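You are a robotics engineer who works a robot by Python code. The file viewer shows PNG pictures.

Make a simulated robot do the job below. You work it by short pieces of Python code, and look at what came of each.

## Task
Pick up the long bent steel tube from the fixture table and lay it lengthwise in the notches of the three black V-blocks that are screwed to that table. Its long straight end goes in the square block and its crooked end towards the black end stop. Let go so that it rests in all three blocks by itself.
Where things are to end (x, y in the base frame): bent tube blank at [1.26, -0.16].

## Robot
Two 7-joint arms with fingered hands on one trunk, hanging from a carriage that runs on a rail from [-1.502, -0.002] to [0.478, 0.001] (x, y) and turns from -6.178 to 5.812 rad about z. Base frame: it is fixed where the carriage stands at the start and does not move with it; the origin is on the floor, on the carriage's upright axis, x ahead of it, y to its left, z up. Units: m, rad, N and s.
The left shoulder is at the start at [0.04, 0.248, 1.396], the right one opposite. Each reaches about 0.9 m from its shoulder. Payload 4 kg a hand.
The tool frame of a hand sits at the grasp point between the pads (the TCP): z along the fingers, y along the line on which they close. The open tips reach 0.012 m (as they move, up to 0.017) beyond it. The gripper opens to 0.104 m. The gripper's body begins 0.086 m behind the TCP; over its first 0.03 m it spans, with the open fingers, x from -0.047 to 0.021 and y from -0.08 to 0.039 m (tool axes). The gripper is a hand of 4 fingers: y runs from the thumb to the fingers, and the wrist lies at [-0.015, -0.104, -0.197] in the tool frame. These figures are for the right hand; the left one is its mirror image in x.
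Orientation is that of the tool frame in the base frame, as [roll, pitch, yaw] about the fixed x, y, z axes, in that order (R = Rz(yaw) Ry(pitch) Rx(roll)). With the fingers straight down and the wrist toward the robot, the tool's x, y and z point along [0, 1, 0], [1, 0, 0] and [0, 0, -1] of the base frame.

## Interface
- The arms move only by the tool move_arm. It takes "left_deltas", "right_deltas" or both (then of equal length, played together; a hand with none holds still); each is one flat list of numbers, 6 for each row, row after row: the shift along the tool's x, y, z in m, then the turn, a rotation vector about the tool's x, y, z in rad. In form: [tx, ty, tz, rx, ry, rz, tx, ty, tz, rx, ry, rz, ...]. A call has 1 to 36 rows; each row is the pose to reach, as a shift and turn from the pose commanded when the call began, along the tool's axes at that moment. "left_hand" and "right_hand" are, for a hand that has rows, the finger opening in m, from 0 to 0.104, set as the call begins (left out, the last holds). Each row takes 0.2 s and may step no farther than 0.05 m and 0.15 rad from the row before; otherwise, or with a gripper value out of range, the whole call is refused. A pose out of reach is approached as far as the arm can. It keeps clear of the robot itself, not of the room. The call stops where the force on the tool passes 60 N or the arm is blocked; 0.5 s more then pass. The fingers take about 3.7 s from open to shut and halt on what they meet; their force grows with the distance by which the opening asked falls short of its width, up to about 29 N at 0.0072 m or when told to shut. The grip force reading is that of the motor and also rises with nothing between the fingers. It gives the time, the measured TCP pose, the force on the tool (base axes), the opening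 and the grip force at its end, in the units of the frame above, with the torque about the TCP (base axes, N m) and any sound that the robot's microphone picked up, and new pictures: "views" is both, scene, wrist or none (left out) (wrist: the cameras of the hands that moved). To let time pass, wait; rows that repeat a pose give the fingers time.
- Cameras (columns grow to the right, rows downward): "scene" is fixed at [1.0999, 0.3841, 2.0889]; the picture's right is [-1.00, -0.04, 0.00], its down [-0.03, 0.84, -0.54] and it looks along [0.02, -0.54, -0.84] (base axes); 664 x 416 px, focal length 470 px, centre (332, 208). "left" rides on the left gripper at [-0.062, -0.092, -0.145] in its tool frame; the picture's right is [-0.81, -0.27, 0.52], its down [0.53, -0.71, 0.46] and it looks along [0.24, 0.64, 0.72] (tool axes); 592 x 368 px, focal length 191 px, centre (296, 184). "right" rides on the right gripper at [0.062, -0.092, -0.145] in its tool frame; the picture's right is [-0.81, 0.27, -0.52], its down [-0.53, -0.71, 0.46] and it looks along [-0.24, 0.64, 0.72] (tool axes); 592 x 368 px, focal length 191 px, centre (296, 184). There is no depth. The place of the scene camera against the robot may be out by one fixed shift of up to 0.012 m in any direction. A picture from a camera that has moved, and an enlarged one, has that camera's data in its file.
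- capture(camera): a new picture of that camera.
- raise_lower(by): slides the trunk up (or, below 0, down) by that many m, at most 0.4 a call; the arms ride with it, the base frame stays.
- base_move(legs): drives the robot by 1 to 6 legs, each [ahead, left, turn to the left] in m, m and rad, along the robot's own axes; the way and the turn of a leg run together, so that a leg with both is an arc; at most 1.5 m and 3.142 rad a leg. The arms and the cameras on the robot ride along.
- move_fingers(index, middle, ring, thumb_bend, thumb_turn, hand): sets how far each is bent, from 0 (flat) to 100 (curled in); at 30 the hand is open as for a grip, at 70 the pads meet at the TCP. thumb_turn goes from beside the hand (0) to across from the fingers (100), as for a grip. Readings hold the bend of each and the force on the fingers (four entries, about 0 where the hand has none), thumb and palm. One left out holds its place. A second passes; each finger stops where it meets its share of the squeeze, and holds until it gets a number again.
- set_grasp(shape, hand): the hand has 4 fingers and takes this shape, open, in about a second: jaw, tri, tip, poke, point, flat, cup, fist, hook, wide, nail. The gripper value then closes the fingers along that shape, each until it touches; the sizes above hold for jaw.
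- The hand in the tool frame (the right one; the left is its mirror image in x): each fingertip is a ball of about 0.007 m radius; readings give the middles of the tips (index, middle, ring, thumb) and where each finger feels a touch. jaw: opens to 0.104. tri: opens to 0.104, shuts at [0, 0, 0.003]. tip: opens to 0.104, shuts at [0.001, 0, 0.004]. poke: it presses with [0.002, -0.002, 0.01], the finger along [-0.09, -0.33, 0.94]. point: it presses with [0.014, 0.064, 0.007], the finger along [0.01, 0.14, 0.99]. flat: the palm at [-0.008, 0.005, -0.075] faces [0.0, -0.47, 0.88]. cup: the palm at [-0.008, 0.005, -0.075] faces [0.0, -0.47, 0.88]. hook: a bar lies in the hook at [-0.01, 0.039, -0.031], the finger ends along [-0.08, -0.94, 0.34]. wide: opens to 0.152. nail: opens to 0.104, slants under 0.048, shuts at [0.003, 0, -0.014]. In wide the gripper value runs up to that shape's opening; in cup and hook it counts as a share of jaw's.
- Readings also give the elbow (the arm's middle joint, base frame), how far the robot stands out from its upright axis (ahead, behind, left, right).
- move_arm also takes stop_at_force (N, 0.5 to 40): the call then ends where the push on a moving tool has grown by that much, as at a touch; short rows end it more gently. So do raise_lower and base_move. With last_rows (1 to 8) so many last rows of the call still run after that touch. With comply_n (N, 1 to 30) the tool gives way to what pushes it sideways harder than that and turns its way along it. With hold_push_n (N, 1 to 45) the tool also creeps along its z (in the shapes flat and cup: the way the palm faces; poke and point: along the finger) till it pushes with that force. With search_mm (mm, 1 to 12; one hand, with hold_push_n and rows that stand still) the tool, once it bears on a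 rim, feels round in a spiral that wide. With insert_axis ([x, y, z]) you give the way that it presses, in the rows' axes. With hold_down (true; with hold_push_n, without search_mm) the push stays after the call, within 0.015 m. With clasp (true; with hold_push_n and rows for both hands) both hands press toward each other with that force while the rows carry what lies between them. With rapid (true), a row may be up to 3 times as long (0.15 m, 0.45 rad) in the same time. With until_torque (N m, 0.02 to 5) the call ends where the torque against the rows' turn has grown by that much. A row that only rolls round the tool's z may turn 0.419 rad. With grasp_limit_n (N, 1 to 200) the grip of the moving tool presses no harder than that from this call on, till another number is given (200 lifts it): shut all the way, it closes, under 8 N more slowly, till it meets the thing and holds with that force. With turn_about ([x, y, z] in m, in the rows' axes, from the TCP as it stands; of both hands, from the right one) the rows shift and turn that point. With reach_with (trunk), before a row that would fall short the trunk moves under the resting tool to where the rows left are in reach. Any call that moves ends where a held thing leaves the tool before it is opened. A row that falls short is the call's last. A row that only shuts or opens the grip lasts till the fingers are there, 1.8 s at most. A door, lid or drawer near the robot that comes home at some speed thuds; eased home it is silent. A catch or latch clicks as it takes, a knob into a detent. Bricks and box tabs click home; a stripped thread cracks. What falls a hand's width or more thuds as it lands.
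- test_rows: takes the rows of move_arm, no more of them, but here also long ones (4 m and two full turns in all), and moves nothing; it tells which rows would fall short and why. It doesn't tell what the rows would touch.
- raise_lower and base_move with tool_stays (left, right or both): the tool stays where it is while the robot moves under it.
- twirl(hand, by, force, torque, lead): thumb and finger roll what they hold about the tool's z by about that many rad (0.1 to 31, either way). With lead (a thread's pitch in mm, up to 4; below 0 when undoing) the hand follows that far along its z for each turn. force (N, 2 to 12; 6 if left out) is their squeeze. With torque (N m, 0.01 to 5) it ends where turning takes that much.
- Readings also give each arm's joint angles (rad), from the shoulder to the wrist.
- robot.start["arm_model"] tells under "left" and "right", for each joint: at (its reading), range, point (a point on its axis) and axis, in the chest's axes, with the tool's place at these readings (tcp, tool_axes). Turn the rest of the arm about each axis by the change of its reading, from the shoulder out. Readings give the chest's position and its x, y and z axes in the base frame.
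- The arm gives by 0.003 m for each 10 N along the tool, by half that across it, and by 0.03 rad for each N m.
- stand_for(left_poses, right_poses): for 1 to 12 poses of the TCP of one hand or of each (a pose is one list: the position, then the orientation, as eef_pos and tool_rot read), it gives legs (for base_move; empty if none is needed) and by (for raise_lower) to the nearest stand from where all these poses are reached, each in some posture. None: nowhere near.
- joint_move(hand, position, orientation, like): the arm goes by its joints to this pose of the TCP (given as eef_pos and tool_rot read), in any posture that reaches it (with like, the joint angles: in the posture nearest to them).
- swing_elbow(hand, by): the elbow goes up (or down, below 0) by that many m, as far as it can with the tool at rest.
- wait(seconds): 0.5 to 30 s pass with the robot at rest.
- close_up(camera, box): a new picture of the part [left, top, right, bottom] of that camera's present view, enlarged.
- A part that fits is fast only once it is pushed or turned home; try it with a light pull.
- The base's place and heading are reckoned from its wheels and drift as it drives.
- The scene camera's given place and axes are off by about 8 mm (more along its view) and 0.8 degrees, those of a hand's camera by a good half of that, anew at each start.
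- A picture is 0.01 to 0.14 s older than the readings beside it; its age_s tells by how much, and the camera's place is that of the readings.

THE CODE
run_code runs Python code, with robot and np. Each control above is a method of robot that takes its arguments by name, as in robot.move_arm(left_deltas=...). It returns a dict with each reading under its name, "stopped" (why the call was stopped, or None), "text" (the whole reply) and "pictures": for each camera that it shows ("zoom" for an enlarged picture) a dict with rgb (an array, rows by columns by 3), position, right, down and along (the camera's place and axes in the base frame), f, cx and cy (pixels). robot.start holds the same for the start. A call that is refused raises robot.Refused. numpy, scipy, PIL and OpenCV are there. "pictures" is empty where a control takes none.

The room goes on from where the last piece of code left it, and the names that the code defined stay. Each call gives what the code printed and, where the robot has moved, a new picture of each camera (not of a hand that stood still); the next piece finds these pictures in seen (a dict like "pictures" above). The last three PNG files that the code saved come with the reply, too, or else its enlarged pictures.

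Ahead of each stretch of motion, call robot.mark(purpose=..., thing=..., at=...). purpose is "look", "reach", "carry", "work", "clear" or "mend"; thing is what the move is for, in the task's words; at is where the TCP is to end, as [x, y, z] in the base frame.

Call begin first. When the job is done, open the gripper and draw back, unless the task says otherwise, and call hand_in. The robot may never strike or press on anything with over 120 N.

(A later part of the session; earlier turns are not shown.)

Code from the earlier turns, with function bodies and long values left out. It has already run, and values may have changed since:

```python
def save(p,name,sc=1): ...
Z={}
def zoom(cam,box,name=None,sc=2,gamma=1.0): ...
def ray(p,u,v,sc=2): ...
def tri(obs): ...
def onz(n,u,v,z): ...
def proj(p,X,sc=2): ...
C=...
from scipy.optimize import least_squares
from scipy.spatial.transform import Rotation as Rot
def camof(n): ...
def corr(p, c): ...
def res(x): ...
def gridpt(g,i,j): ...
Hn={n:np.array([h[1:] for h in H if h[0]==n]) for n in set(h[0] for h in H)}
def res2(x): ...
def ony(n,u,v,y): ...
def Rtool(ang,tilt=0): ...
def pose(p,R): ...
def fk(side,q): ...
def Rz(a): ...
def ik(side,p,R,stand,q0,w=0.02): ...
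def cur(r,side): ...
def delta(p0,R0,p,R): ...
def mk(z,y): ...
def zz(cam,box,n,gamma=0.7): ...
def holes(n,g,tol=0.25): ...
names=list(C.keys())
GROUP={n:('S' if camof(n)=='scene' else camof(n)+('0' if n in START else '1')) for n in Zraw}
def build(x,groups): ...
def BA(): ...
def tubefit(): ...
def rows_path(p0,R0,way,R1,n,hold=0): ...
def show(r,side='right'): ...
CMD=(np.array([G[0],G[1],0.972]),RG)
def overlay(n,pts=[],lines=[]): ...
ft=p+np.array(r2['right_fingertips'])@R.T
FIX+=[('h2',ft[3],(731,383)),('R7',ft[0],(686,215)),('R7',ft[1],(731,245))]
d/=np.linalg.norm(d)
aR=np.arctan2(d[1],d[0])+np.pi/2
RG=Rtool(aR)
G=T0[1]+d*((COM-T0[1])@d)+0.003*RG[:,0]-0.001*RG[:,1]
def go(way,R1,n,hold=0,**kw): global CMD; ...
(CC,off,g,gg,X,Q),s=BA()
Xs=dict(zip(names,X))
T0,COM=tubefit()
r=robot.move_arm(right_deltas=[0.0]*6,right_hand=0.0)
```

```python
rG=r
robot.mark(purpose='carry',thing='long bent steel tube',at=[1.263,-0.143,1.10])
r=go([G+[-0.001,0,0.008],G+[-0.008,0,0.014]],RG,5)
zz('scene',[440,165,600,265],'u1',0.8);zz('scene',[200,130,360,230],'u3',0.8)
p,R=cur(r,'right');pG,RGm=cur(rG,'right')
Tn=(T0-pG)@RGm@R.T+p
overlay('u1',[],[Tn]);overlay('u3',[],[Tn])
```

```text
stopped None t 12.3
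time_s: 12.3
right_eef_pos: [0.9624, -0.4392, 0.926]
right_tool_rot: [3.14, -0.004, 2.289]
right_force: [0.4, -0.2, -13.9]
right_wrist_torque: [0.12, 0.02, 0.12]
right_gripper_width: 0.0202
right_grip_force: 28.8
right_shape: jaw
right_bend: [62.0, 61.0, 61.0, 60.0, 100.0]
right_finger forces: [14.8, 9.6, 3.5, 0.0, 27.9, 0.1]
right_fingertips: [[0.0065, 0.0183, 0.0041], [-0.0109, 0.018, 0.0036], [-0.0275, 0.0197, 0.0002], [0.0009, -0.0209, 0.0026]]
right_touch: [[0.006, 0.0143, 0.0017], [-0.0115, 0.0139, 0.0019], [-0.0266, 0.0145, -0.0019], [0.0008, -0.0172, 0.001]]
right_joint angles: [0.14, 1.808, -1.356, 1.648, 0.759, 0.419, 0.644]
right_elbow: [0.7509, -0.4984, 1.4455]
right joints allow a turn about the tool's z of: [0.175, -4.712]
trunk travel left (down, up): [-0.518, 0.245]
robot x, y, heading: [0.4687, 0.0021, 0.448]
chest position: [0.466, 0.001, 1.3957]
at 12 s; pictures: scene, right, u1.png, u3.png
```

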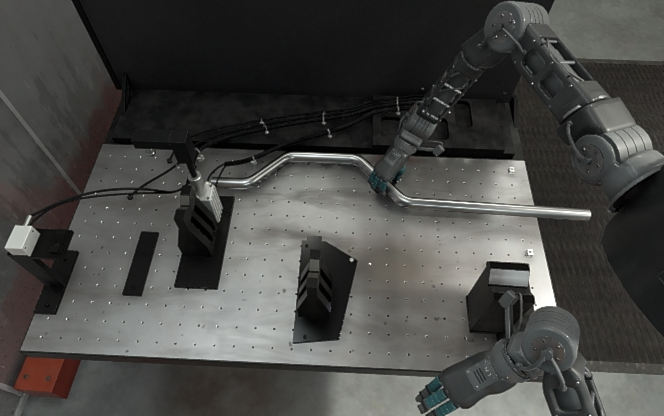

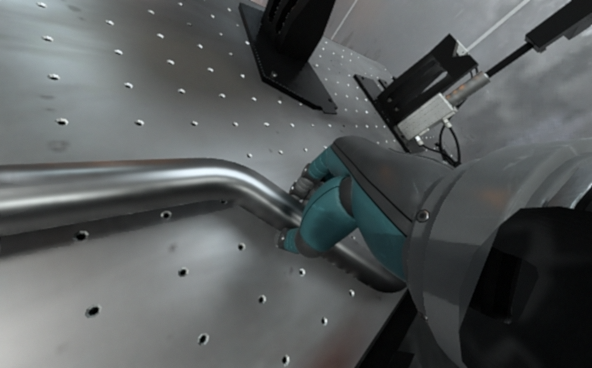

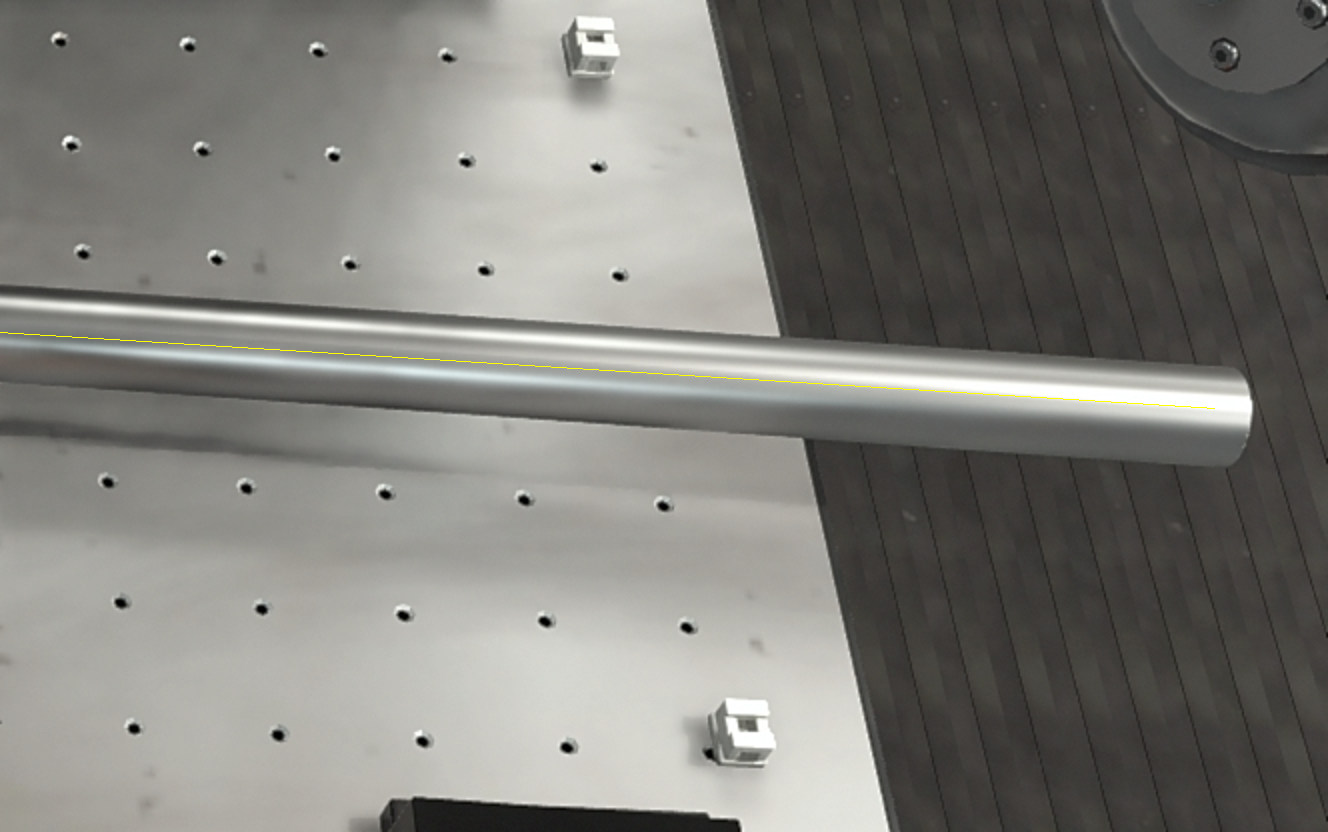

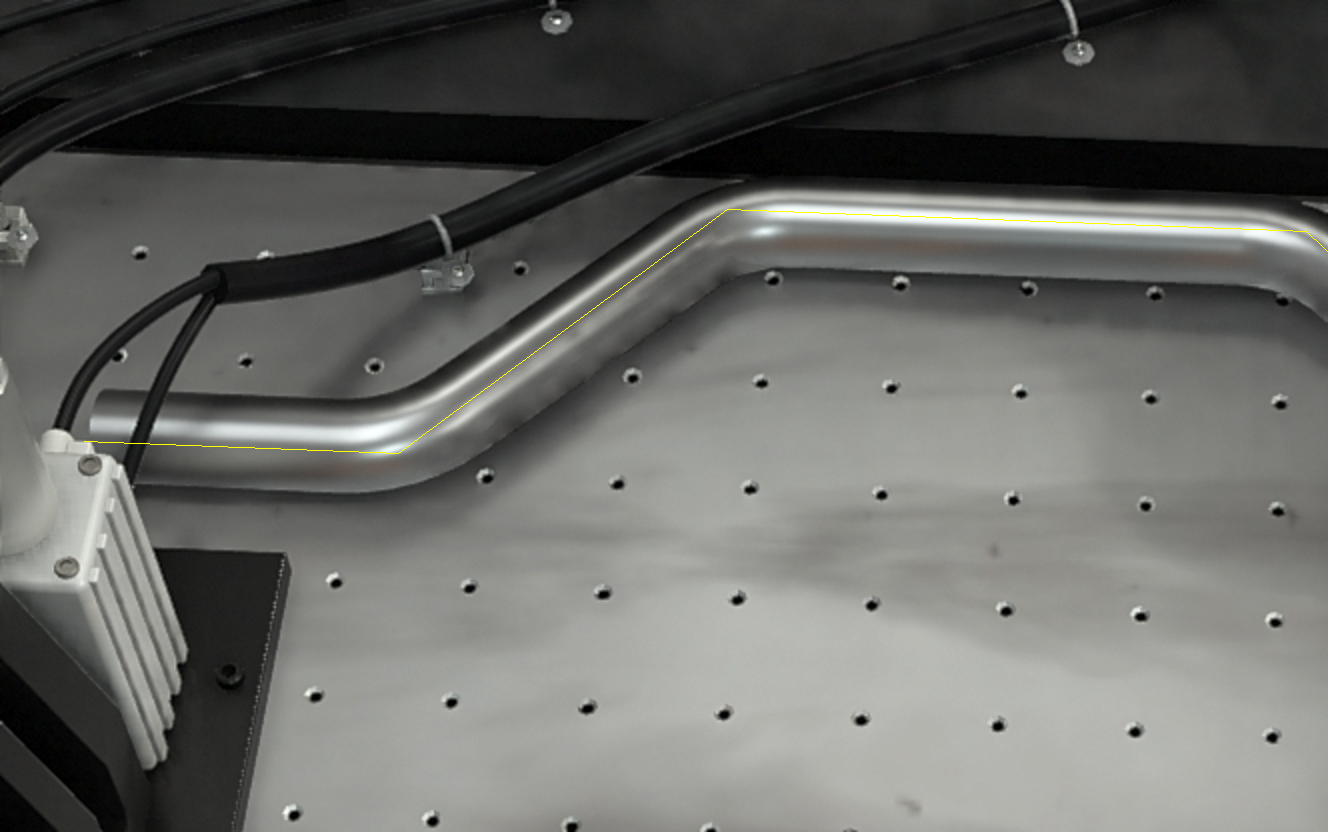

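```python
r=robot.wait(seconds=0.5);show(r)
zz('scene',[440,165,600,265],'u1',0.8);zz('scene',[200,130,360,230],'u3',0.8);zz('right',[0,100,420,330],'R11')
p,R=cur(r,'right');Tn=(T0-pG)@RGm@R.T+p
overlay('u1',[],[Tn]);overlay('u3',[],[Tn]);overlay('R11',[],[[Tn[0]*0.3+Tn[1]*0.7,Tn[1],Tn[2]]])
```

```text
stopped None t 12.8
time_s: 12.8
right_eef_pos: [0.9621, -0.4392, 0.9262]
right_tool_rot: [-3.141, -0.003, 2.289]
right_force: [-0.2, 0.3, -12.9]
right_mean force: [0.39, 0.65, -13.21]
right_wrist_torque: [0.13, 0.02, 0.11]
right_gripper_width: 0.0202
right_grip_force: 29.0
right_shape: jaw
right_bend: [62.0, 61.0, 61.0, 60.0, 100.0]
right_finger forces: [14.6, 9.7, 3.4, 0.1, 28.0, 0.0]
right_fingertips: [[0.0065, 0.0183, 0.0041], [-0.0109, 0.018, 0.0036], [-0.0275, 0.0197, 0.0002], [0.0009, -0.0209, 0.0026]]
right_touch: [[0.0058, 0.0138, 0.0021], [-0.0102, 0.0138, 0.0019], [-0.0274, 0.0148, -0.0011], [0.0008, -0.0165, 0.0009]]
right_joint angles: [0.14, 1.808, -1.358, 1.648, 0.759, 0.417, 0.642]
right_elbow: [0.7485, -0.4992, 1.4469]
trunk travel left (down, up): [-0.518, 0.245]
robot x, y, heading: [0.4687, 0.0021, 0.448]
chest position: [0.4659, 0.0009, 1.3957]
at 13 s; pictures: scene, u1.png, u3.png, R11.png
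```

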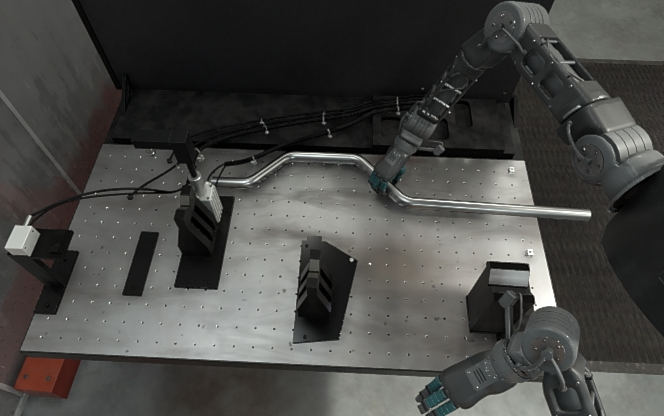

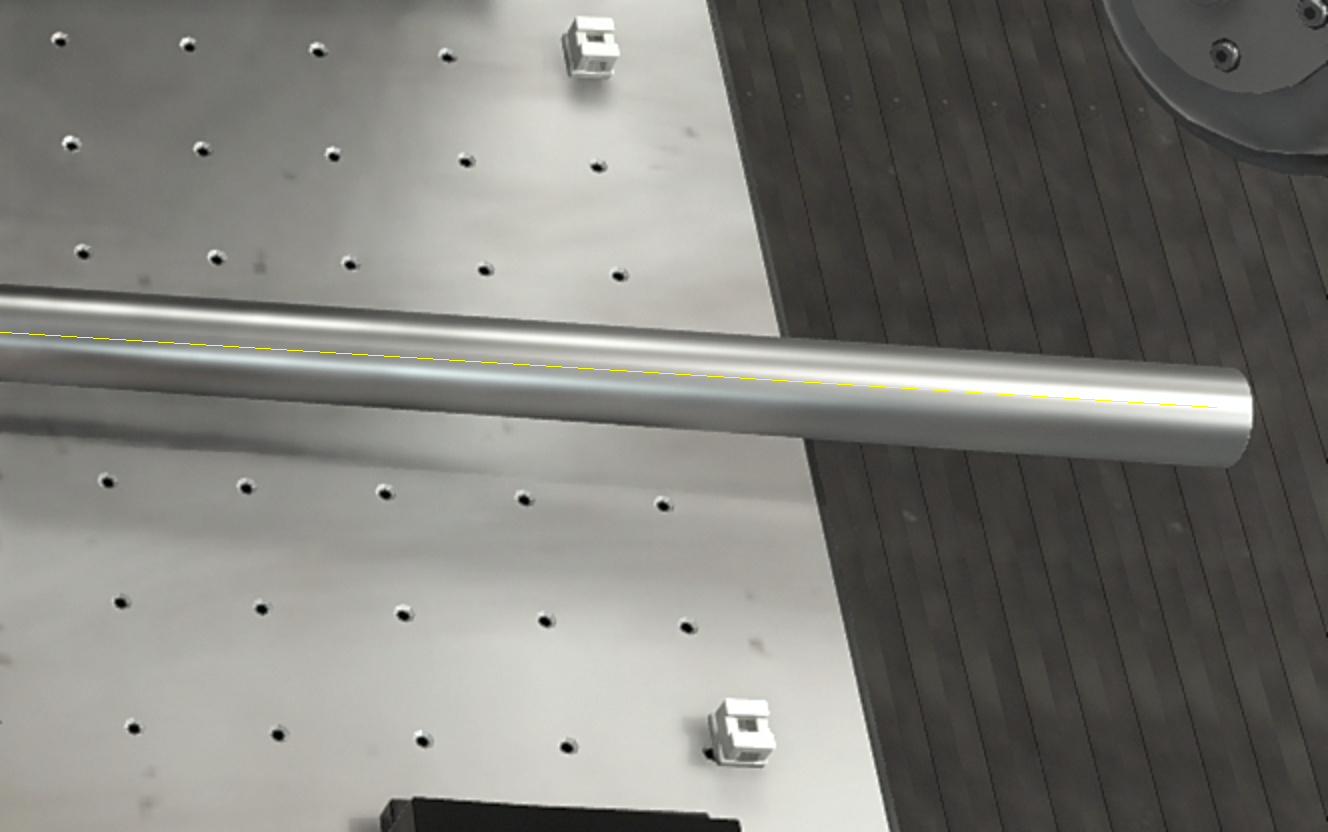

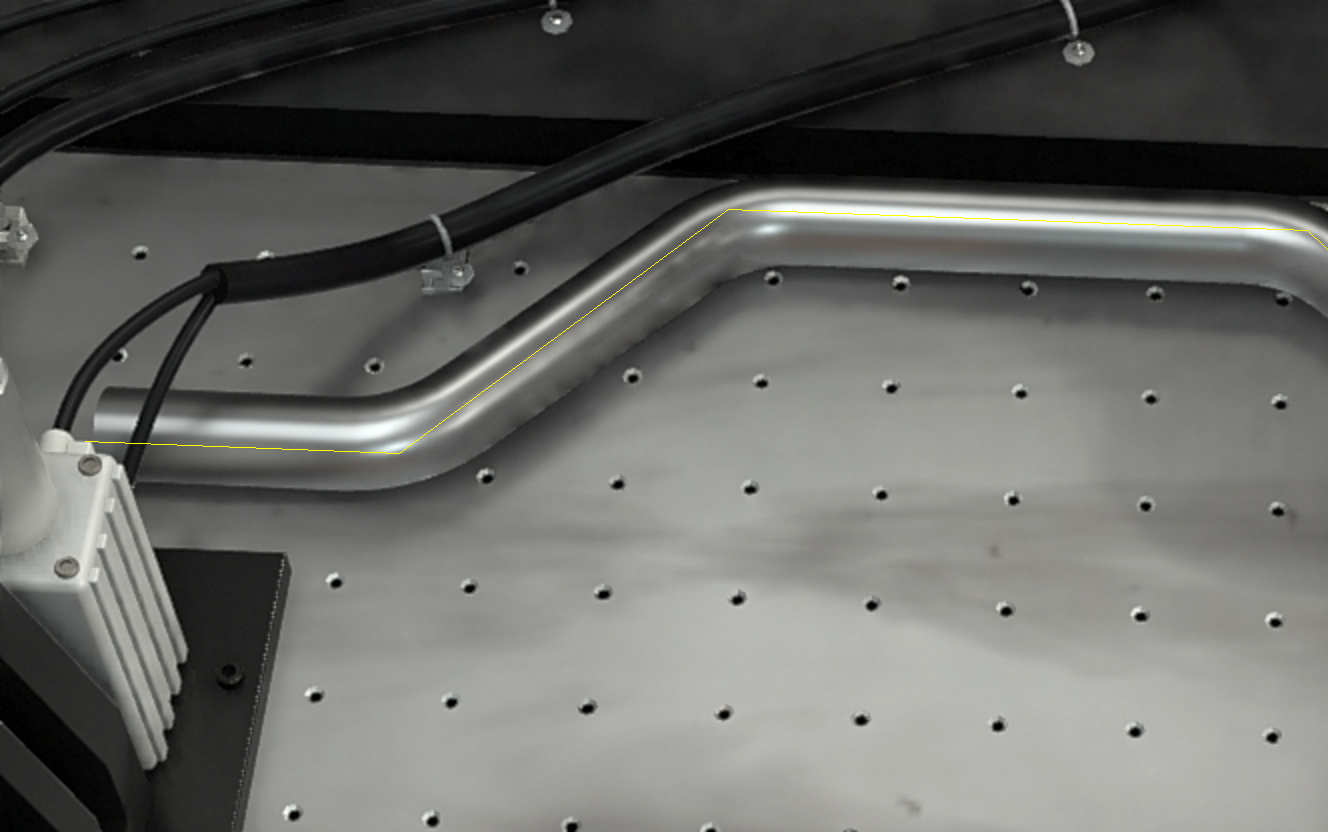

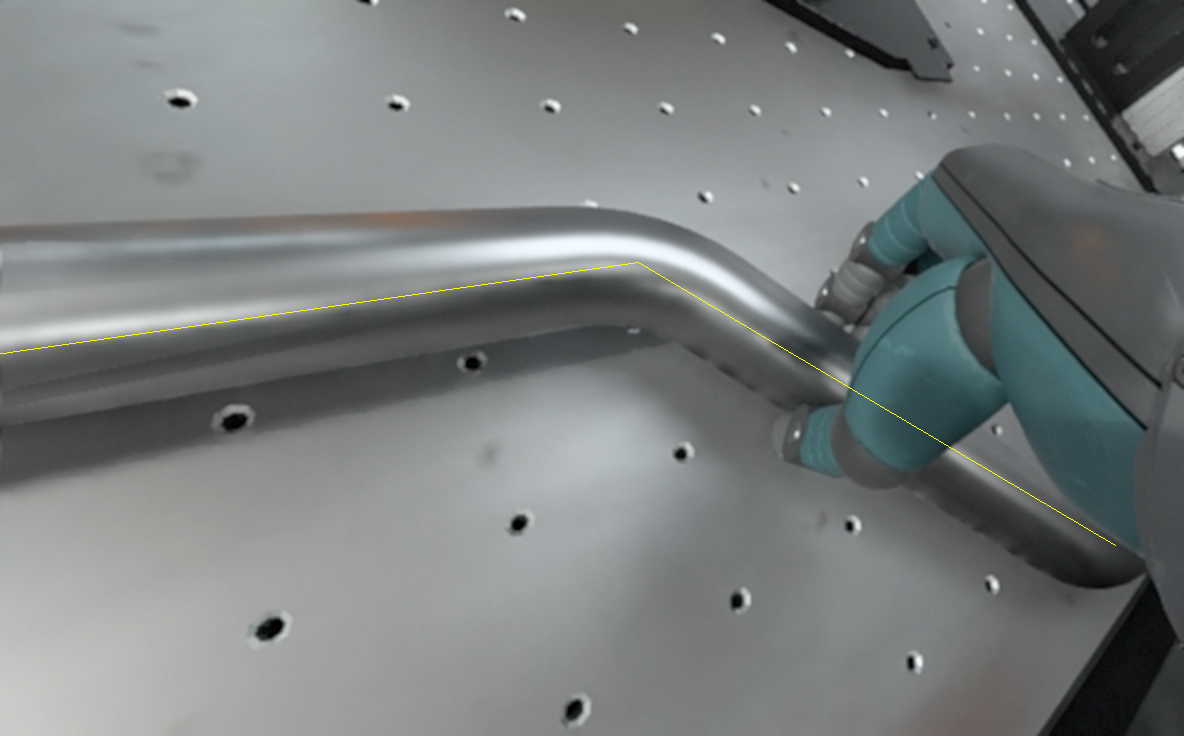

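```python
RAD=0.0168
def linedist(n,u,v,a,b):
    o,d=ray(Z[n],u,v);nn=np.cross(d,b-a);nn/=np.linalg.norm(nn);return abs((a-o)@nn)
def fitpose(E,Tref,c,ends=[]):
    def tf(x): return (Tref-c)@Rot.from_rotvec(x[3:6]).as_matrix().T+c+x[:3]
    def f(x):
        T=tf(x);r=[(linedist(n,u,v,T[k],T[k+1])-RAD)/0.0004 for n,k,u,v in E]
        for n,k,u,v in ends: r+=list((proj(Z[n],T[k])-[u,v])/2)
        return np.r_[r,x[:3]/0.002,x[3:]/0.1]
    s=least_squares(f,np.zeros(6),x_scale=0.01)
    print('pose',s.x,'sd',np.sqrt(np.diag(np.linalg.inv(s.jac.T@s.jac))),'\nres',np.round(s.fun,1));return tf(s.x),s.x
E0=[('t1',0,1100,381),('t1',0,1100,479),('t1',0,2,310),('t1',0,2,408),('t3',2,900,196),('t3',2,900,285),('t3',4,250,420),('t3',4,250,514),('R10',0,100,135),('R10',0,100,321),('R10',0,300,119),('R10',0,300,278),('R10',1,620,201),('R10',1,550,323)]
Tf,x=fitpose(E0,T0,pG,[('t1',0,1160,433)]);print(Tf)
E=[('u1',0,1100,359),('u1',0,1100,458),('u1',0,2,284),('u1',0,2,381),('u3',2,900,270),('u3',2,1200,283),('u3',4,250,393),('u3',4,250,486),('R11',0,20,226),('R11',0,20,421),('R11',0,400,211),('R11',0,400,353),('R11',1,770,275),('R11',1,720,364),('R11',1,1020,553)]
Tf,x=fitpose(E,Tn,p,[('u1',0,1237,418)]);print(Tf,R.T@x[3:])
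print(onz('u3',100,432,Tf[5,2]))
```

```text
pose [ 0.0019  0.0001 -0.0001  0.0065  0.0048 -0.0042] sd [0.0007 0.0004 0.0005 0.0044 0.0049 0.0033] 
res [ 0.4 -0.  -0.   1.4 -0.8 -0.4  0.6 -0.1 -1.4 -0.6 -1.2 -1.1  2.1  1.1 -0.5  0.6  1.   0.1 -0.   0.1  0.  -0. ]
[[ 0.4147 -0.3695  0.92  ]
 [ 0.9282 -0.3862  0.9174]
 [ 1.0677 -0.5458  0.9157]
 [ 1.2826 -0.5468  0.9147]
 [ 1.3895 -0.4312  0.9149]
 [ 1.5016 -0.4317  0.9144]]
pose [ 0.001   0.0005 -0.0011  0.0547  0.0153 -0.0205] sd [0.0007 0.0004 0.0005 0.004  0.0036 0.0025] 
res [-0.3  0.   0.  -0.6  0.4  0.4 -0.1 -0.6 -1.3 -0.2 -1.7 -0.6 -1.  -2.2 -1.  -2.3 -0.3  0.5  0.2 -0.6  0.5  0.2 -0.2]
[[ 0.4029 -0.3616  0.9448]
 [ 0.9161 -0.3853  0.9347]
 [ 1.0532 -0.5466  0.9236]
 [ 1.268  -0.5506  0.9197]
 [ 1.3766 -0.4367  0.9241]
 [ 1.4887 -0.4387  0.922 ]] [-0.0245  0.0512  0.0204]
[ 1.4864 -0.4392  0.922 ]
at 13 s; pictures: none, as the robot has not moved
```

```python
from scipy.ndimage import map_coordinates, gaussian_filter1d
def sil(n,a,b,t,sgn):
    X=a+(b-a)*t;o=Z[n]['position'];e=(b-a)/np.linalg.norm(b-a)
    w=o-X;w-=e*(w@e);D=np.linalg.norm(w);w/=D;m=np.cross(e,w)
    return X+RAD*(w*RAD/D+sgn*m*np.sqrt(1-(RAD/D)**2))
def edges(n,T,win=8,step=0.012,thr=2.0,skip=None):
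    Gi=Z[n]['rgb'].astype(float).mean(2);Gi=255*(Gi/255)**0.7;Hh,Ww=Gi.shape;out=[]
    for k in range(5):
        a,b=T[k],T[k+1];L=np.linalg.norm(b-a)
        for s_ in np.arange(0.03 if k else 0.012,L-(0.03 if k<4 else 0.012),step):
            if skip and skip(k,s_,a+(b-a)*s_/L): continue
            for sg in (1,-1):
                X=sil(n,a,b,s_/L,sg)
                if (X-Z[n]['position'])@Z[n]['along']<0.05: continue
                q=proj(Z[n],X);tq=proj(Z[n],sil(n,a,b,s_/L+0.005,sg))-q;tq/=np.linalg.norm(tq);nq=np.array([-tq[1],tq[0]])
                if not(20<q[0]<2*Ww-20 and 20<q[1]<2*Hh-20): continue
                ds=np.arange(-win-4,win+4.01,0.25);pr=0
                for tt in np.arange(-10,11,2):
                    P=(q+tq*tt+ds[:,None]*nq)/2-0.5;pr=pr+map_coordinates(Gi,[P[:,1],P[:,0]],order=1,mode='nearest')/11
                gr=np.abs(gaussian_filter1d(pr,4,order=1))*4;gr[np.abs(ds)>win]=0;j=gr.argmax()
                if gr[j]>thr and abs(ds[j])<win-0.5: out.append((n,k,*(q+ds[j]*nq)))
    return out
def fit2(E,Tref,c,ends=[],sp=0.002):
    def tf(x): return (Tref-c)@Rot.from_rotvec(x[3:6]).as_matrix().T+c+x[:3]
    def f(x):
        T=tf(x);r=[(linedist(n,u,v,T[k],T[k+1])-RAD)/0.0002 for n,k,u,v in E]
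        for n,k,u,v in ends: r+=list((proj(Z[n],T[k])-[u,v])/1)
        return np.r_[r,x[:3]/sp,x[3:]/0.1]
    s=least_squares(f,np.zeros(6),x_scale=0.01,loss='soft_l1');s=least_squares(f,s.x,x_scale=0.01,loss='cauchy')
    print('n',len(E),'pose',s.x,'sd',np.sqrt(np.diag(np.linalg.inv(s.jac.T@s.jac))),'med',np.median(np.abs(s.fun)));return tf(s.x)
zz('right',[120,130,420,330],'R12');zz('scene',[340,135,440,215],'h5');zz('scene',[320,140,480,240],'u2')
# shape on the table
Ea=sum([edges(n,T0) for n in ['t1','t2','t3']],[])
def fs(x):
    T=T0.copy();T[1:5,:2]+=x[:8].reshape(4,2);T[0,1]+=x[8];T[5,1]+=x[9];return T
s_=least_squares(lambda x:[(linedist(n,u,v,fs(x)[k],fs(x)[k+1])-RAD-x[10])/0.0002 for n,k,u,v in Ea],np.zeros(11),x_scale=0.001,loss='soft_l1')
T1=fs(s_.x);RAD+=s_.x[10];print(T1,RAD,np.median(np.abs(s_.fun)))
sk=lambda k,s,X: k>1 or (k==1 and 0.07<s<0.125)
Ta=fit2(Ea+edges('R10',T1,12,0.005,1.0,sk),T1,pG,[('t1',0,*proj(Z['t1'],T1[0]))]);print(Ta)
Tr=(T1-T0.mean(0))@Rot.align_vectors(Tf-Tf.mean(0),T0-T0.mean(0))[0].as_matrix().T+Tf.mean(0)
sk2=lambda k,s,X: k==1 and 0.04<s<0.16
Eb=sum([edges(n,Tr,skip=sk2) for n in ['u1','u2','u3']],[])
Tb=fit2(Eb+edges('R12',Tr,12,0.005,1.0,sk),Tr,p,[('u1',0,*(proj(Z['t1'],T1[0])+[77,-15]))]);print(Tb,(Tb-Ta)[:,2])
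Tc=fit2(Eb,Tr,p,[('u1',0,*(proj(Z['t1'],T1[0])+[77,-15]))]);print((Tc-T1)[:,2])
```

```text
[[ 0.4124 -0.3712  0.9169]
 [ 0.9263 -0.3864  0.9169]
 [ 1.0663 -0.5456  0.9169]
 [ 1.2818 -0.5458  0.9169]
 [ 1.3863 -0.4298  0.9169]
 [ 1.4996 -0.43    0.9169]] 0.016887219539222835 0.44621507654871756
n 237 pose [-0.      0.0001  0.0001  0.0001  0.0014 -0.001 ] sd [0.0001 0.0001 0.0001 0.0007 0.0007 0.0005] med 0.3844947479465788
[[ 0.4125 -0.3706  0.9178]
 [ 0.9263 -0.3863  0.9171]
 [ 1.0662 -0.5456  0.9169]
 [ 1.2816 -0.546   0.9166]
 [ 1.3863 -0.4301  0.9165]
 [ 1.4996 -0.4305  0.9163]]
n 220 pose [-0.0002 -0.0011 -0.0011 -0.0059  0.0061 -0.003 ] sd [0.0001 0.0001 0.0001 0.0011 0.0011 0.0007] med 0.5446113991950524
[[ 0.4031 -0.3601  0.9467]
 [ 0.9163 -0.3862  0.9336]
 [ 1.0528 -0.5481  0.9226]
 [ 1.2681 -0.5528  0.9174]
 [ 1.3752 -0.4391  0.9205]
 [ 1.4884 -0.4418  0.9177]] [0.0289 0.0165 0.0057 0.0008 0.004  0.0014]
n 170 pose [-0.0003 -0.0015 -0.0016 -0.0059  0.0094 -0.0053] sd [0.0002 0.0003 0.0004 0.001  0.0014 0.0009] med 0.4640468703583523
[ 0.031   0.0163  0.0049 -0.001   0.0017 -0.0015]
at 13 s; pictures: R12.png, h5.png, u2.png
```

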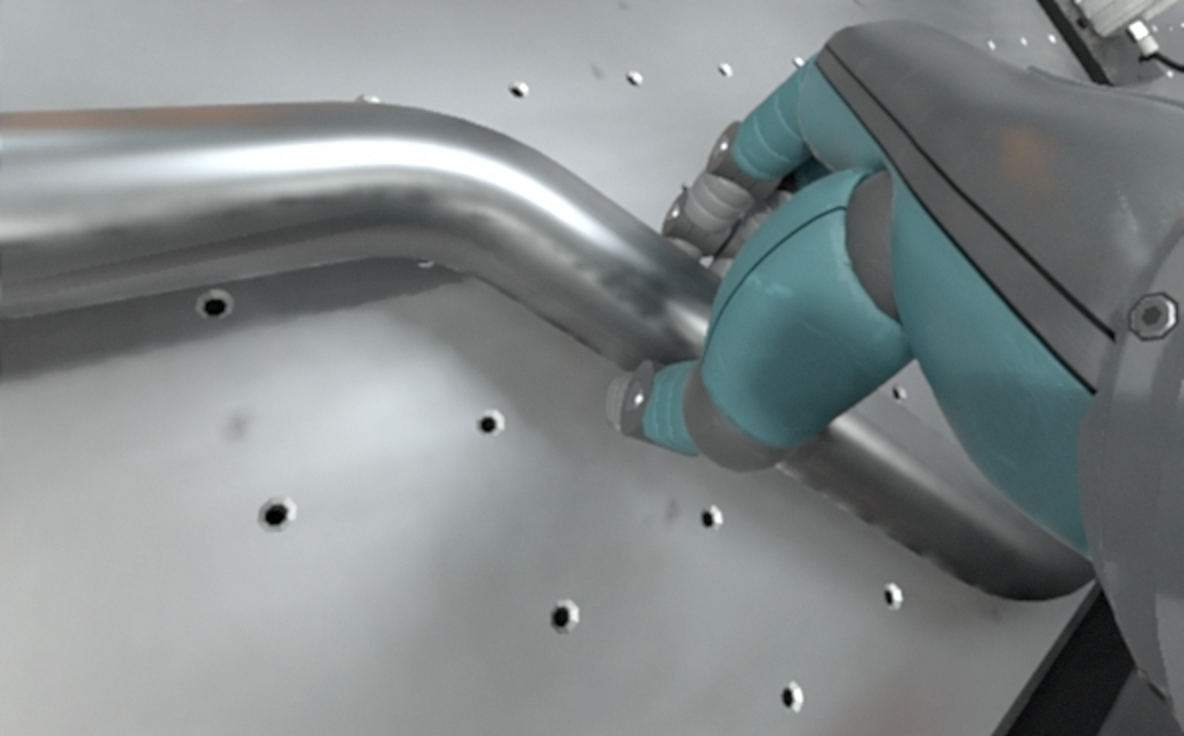

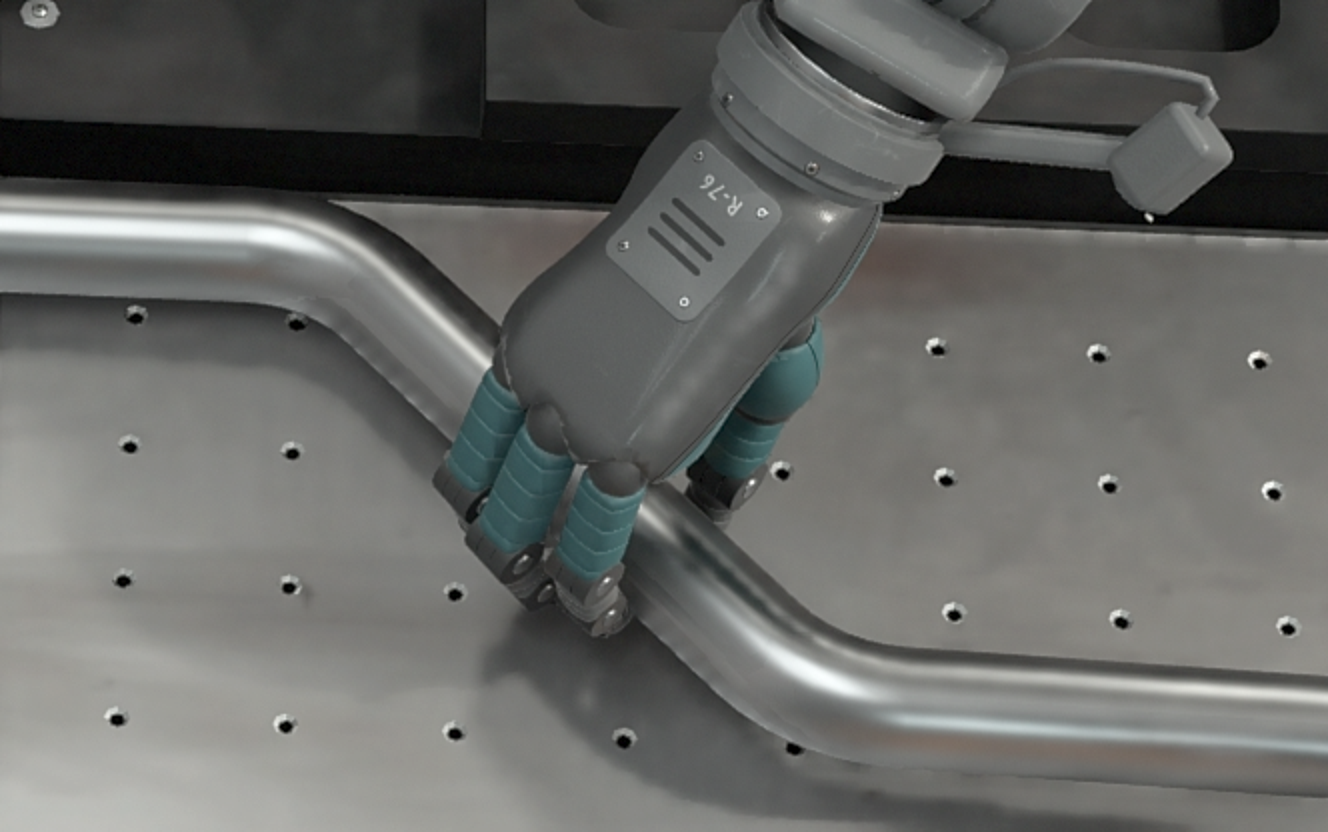

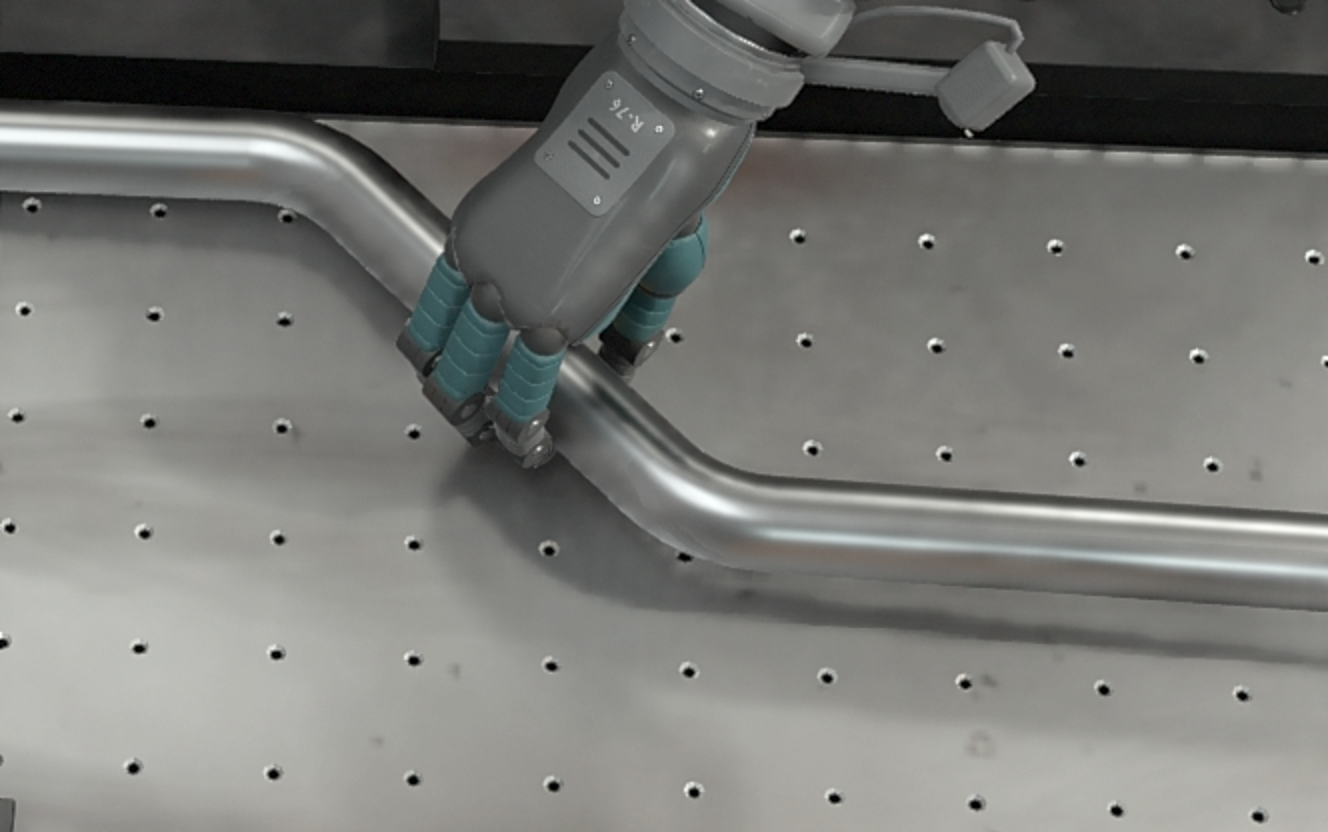

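```python
def go_rows(poses,**kw):
    global CMD
    rows=sum([delta(CMD[0],CMD[1],a,b) for a,b in poses],[])
    t=robot.test_rows(right_deltas=rows)
    if not t['text'].startswith('every'): print('NOT MOVED',t['text']);return None
    r=robot.move_arm(right_deltas=rows,**kw)
    CMD=(np.array(poses[-1][0],float),poses[-1][1]) if not r['stopped'] else cur(r,'right')
    show(r);return r
sm=lambda t:(lambda u:3*u*u-2*u**3)(np.clip(t,0,1))
p0,R0=CMD;n=11;poses=[]
for k in range(1,n+1):
    a=sm(k/n);b=sm((k/n-0.35)/0.65)
    poses.append((p0+np.array([-0.082*a,0.008*a,0.010*b]),Rz(0.025*a)@R0@Rot.from_rotvec([0,-0.10*b,0]).as_matrix()))
robot.mark(purpose='carry',thing='long bent steel tube',at=[float(a) for a in poses[-1][0]])
r=go_rows(poses)
zz('scene',[490,160,664,270],'u1',0.8);zz('scene',[220,125,390,230],'u3',0.8);zz('right',[120,130,420,330],'R13')
```

```text
stopped None t 15.5
time_s: 15.5
right_eef_pos: [0.8818, -0.4309, 0.9345]
right_tool_rot: [-3.139, 0.101, 2.316]
right_force: [0.2, -0.1, -13.3]
right_wrist_torque: [0.07, 0.16, 0.02]
right_gripper_width: 0.0194
right_grip_force: 28.9
right_shape: jaw
right_bend: [62.0, 61.0, 61.0, 60.0, 100.0]
right_finger forces: [14.9, 10.3, 4.0, 0.0, 28.4, 0.1]
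right_fingertips: [[0.0065, 0.0183, 0.0041], [-0.0121, 0.0183, 0.0059], [-0.0274, 0.0194, 0.0011], [0.0018, -0.0195, 0.0027]]
right_touch: [[0.0062, 0.0142, 0.0014], [-0.0112, 0.0142, 0.0031], [-0.0266, 0.0137, 0.0009], [0.0009, -0.0161, 0.0006]]
right_joint angles: [0.405, 1.936, -1.733, 1.923, 1.241, 0.407, -0.045]
right_elbow: [0.71, -0.5041, 1.4711]
right joints allow a turn about the tool's z of: [1.047, -4.538]
trunk travel left (down, up): [-0.518, 0.245]
robot x, y, heading: [0.4687, 0.0021, 0.448]
chest position: [0.466, 0.0009, 1.3957]
at 16 s; pictures: scene, right, u1.png, u3.png, R13.png
```

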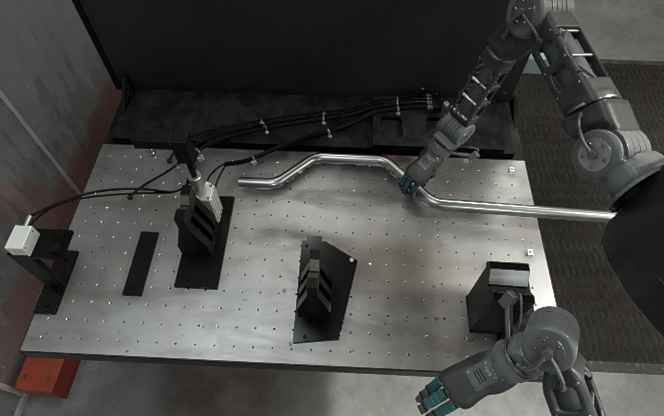

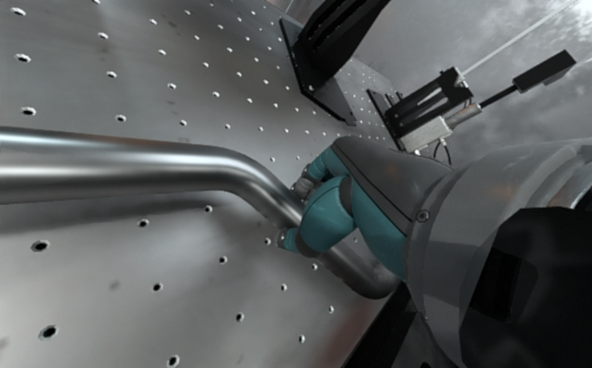

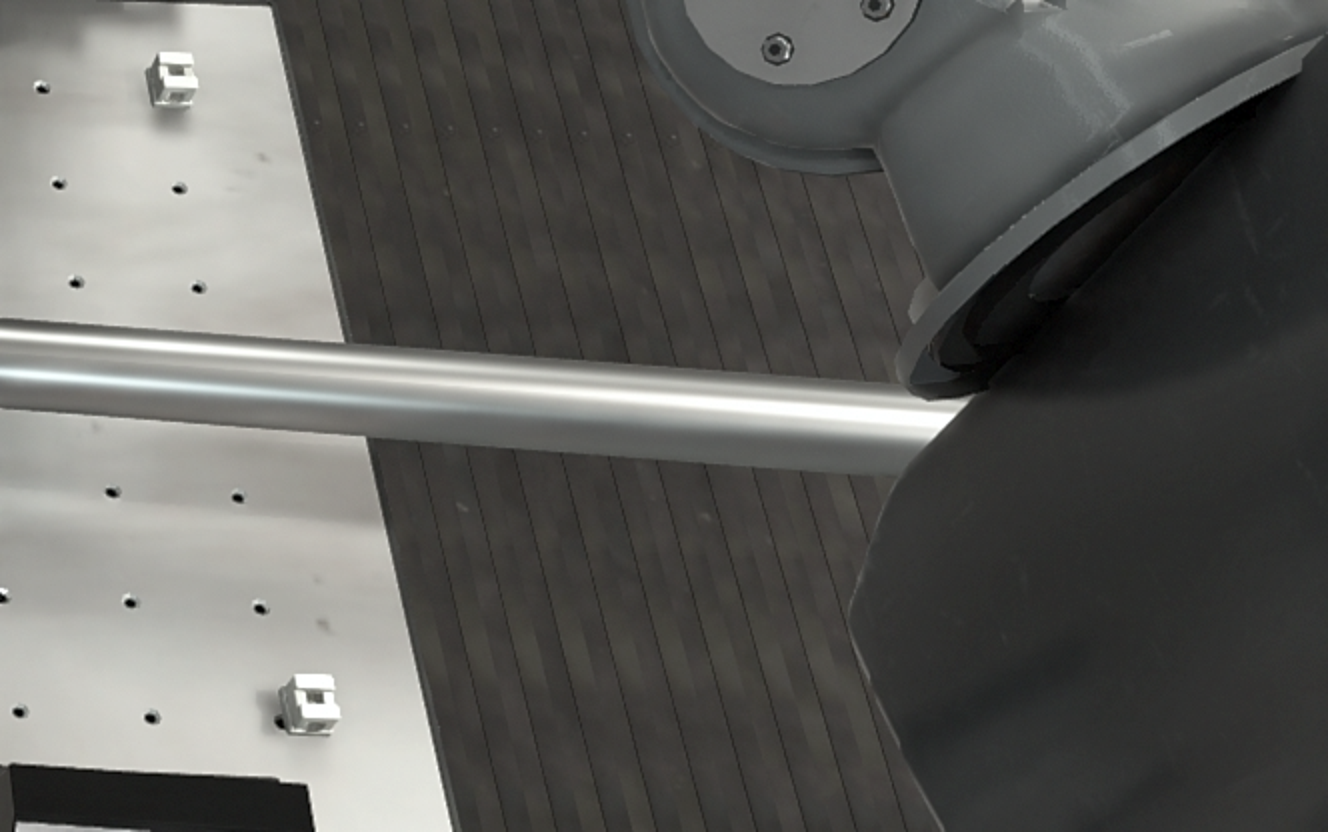

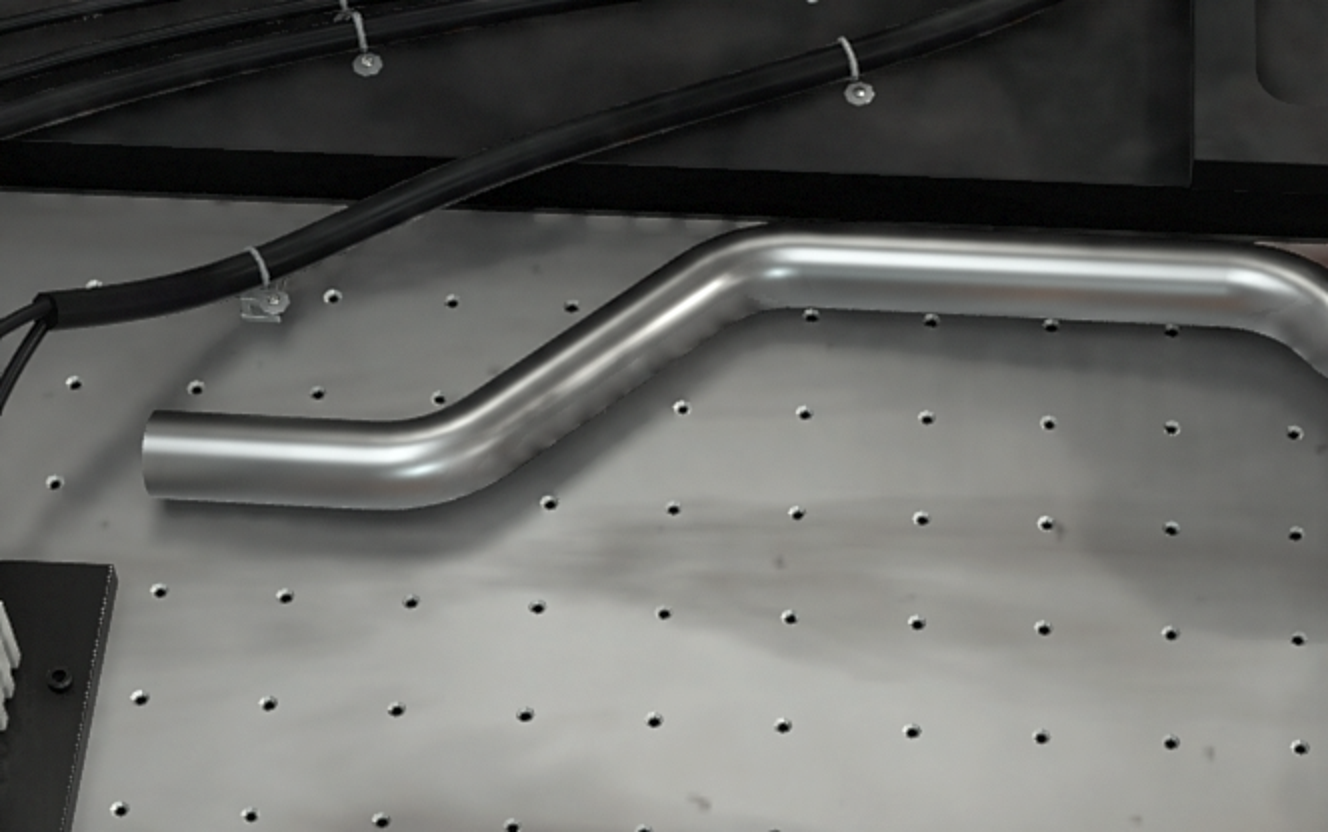

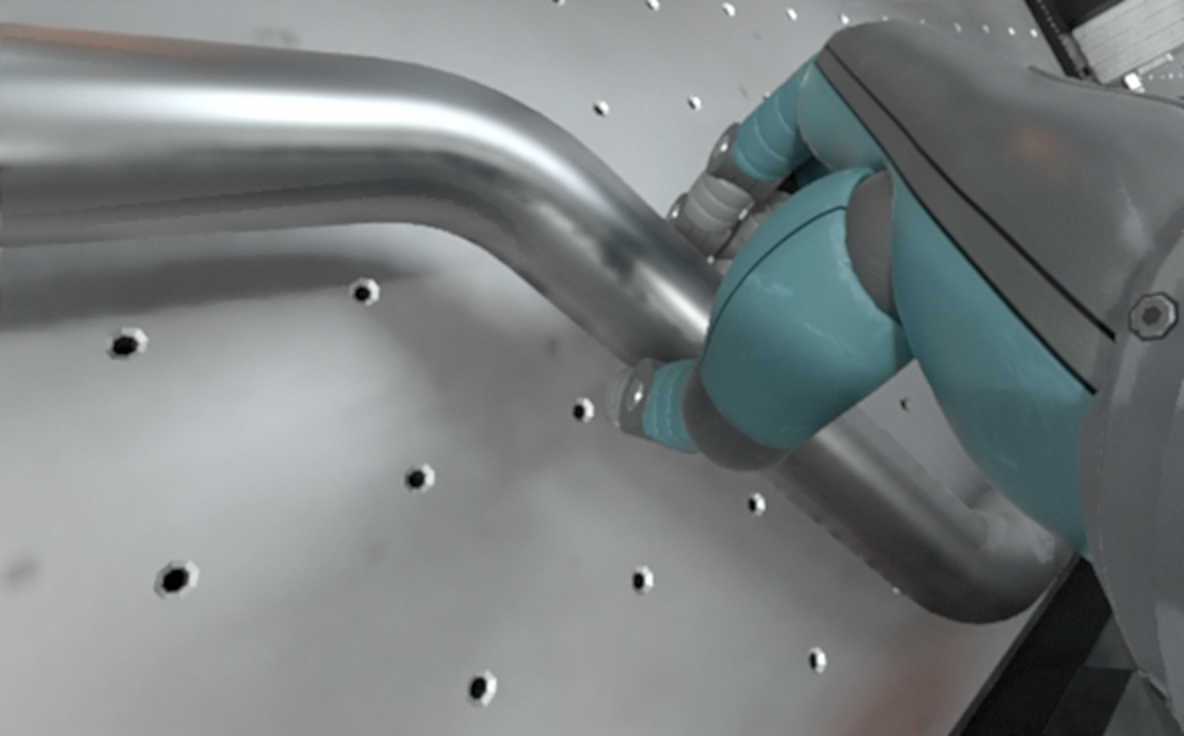

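```python
r3=r;p3,R3=cur(r3,'right')
zz('scene',[350,140,510,240],'u2')
def track(Tg,c,scn,hand=None,wins=(30,14,7),skip=sk2):
    for w in wins:
        E=sum([edges(n,Tg,w,skip=skip) for n in scn],[])
        if hand: E+=edges(hand,Tg,w,0.005,1.0,sk)
        Tg=fit2(E,Tg,c)
    return Tg
E=[('u1',0,800,377),('u1',0,800,469),('u1',0,2,319),('u1',0,2,408),('u3',2,900,312),('u3',2,1200,326),('u3',4,250,414),('u3',4,250,503),('u3',3,600,313),('u3',3,600,414),('R13',0,20,25),('R13',0,20,245),('R13',0,300,52),('R13',0,300,226),('R13',1,640,189),('R13',1,580,325),('R13',1,880,577)]
Tg,_=fitpose(E,Tb-p+p3,p3)
T3=track(Tg,p3,['u1','u2','u3'],'R13',(10,6));print(T3)
Rt=Rot.align_vectors(T3-T3.mean(0),T1-T1.mean(0))[0];print('world rot',Rt.as_rotvec(),'in hand',Rot.from_matrix(R3.T@Rt.as_matrix()@RGm).as_rotvec())
print('end',onz('u3',153,454,T3[5,2]))
L=np.linalg.norm(np.diff(T3,axis=0),axis=1);print('uniform com rel',((T3[1:]+T3[:-1])/2*L[:,None]).sum(0)/L.sum()-p3)
```

```text
pose [ 0.0005  0.0003  0.0016  0.0468  0.0258 -0.0285] sd [0.0006 0.0003 0.0004 0.0038 0.0039 0.0025] 
res [-0.6 -0.7 -1.4 -0.7 -0.6 -0.5  1.2 -0.5 -3.5  0.4 -1.6  0.2 -1.4 -0.4  2.9 -0.6 -0.6  0.2  0.2  0.8  0.5  0.3 -0.3]
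n 191 pose [-0.0002  0.0001  0.0002 -0.0033 -0.0037  0.0026] sd [0.0001 0.0001 0.0001 0.0008 0.0009 0.0005] med 0.4516471991208859
n 204 pose [ 0.     -0.     -0.     -0.0004  0.0004 -0.0002] sd [0.0001 0.0001 0.0001 0.0008 0.0009 0.0005] med 0.45443307640041086
[[ 0.326  -0.3381  0.9731]
 [ 0.838  -0.3767  0.947 ]
 [ 0.9698 -0.5414  0.926 ]
 [ 1.1847 -0.5514  0.9157]
 [ 1.2948 -0.4408  0.9211]
 [ 1.4079 -0.4462  0.9156]]
world rot [ 0.0912  0.0459 -0.0477] in hand [-0.027   0.2015  0.0779]
end [ 1.4059 -0.4461  0.9156]
uniform com rel [ 0.0015 -0.0039  0.0052]
at 16 s; pictures: u2.png
```

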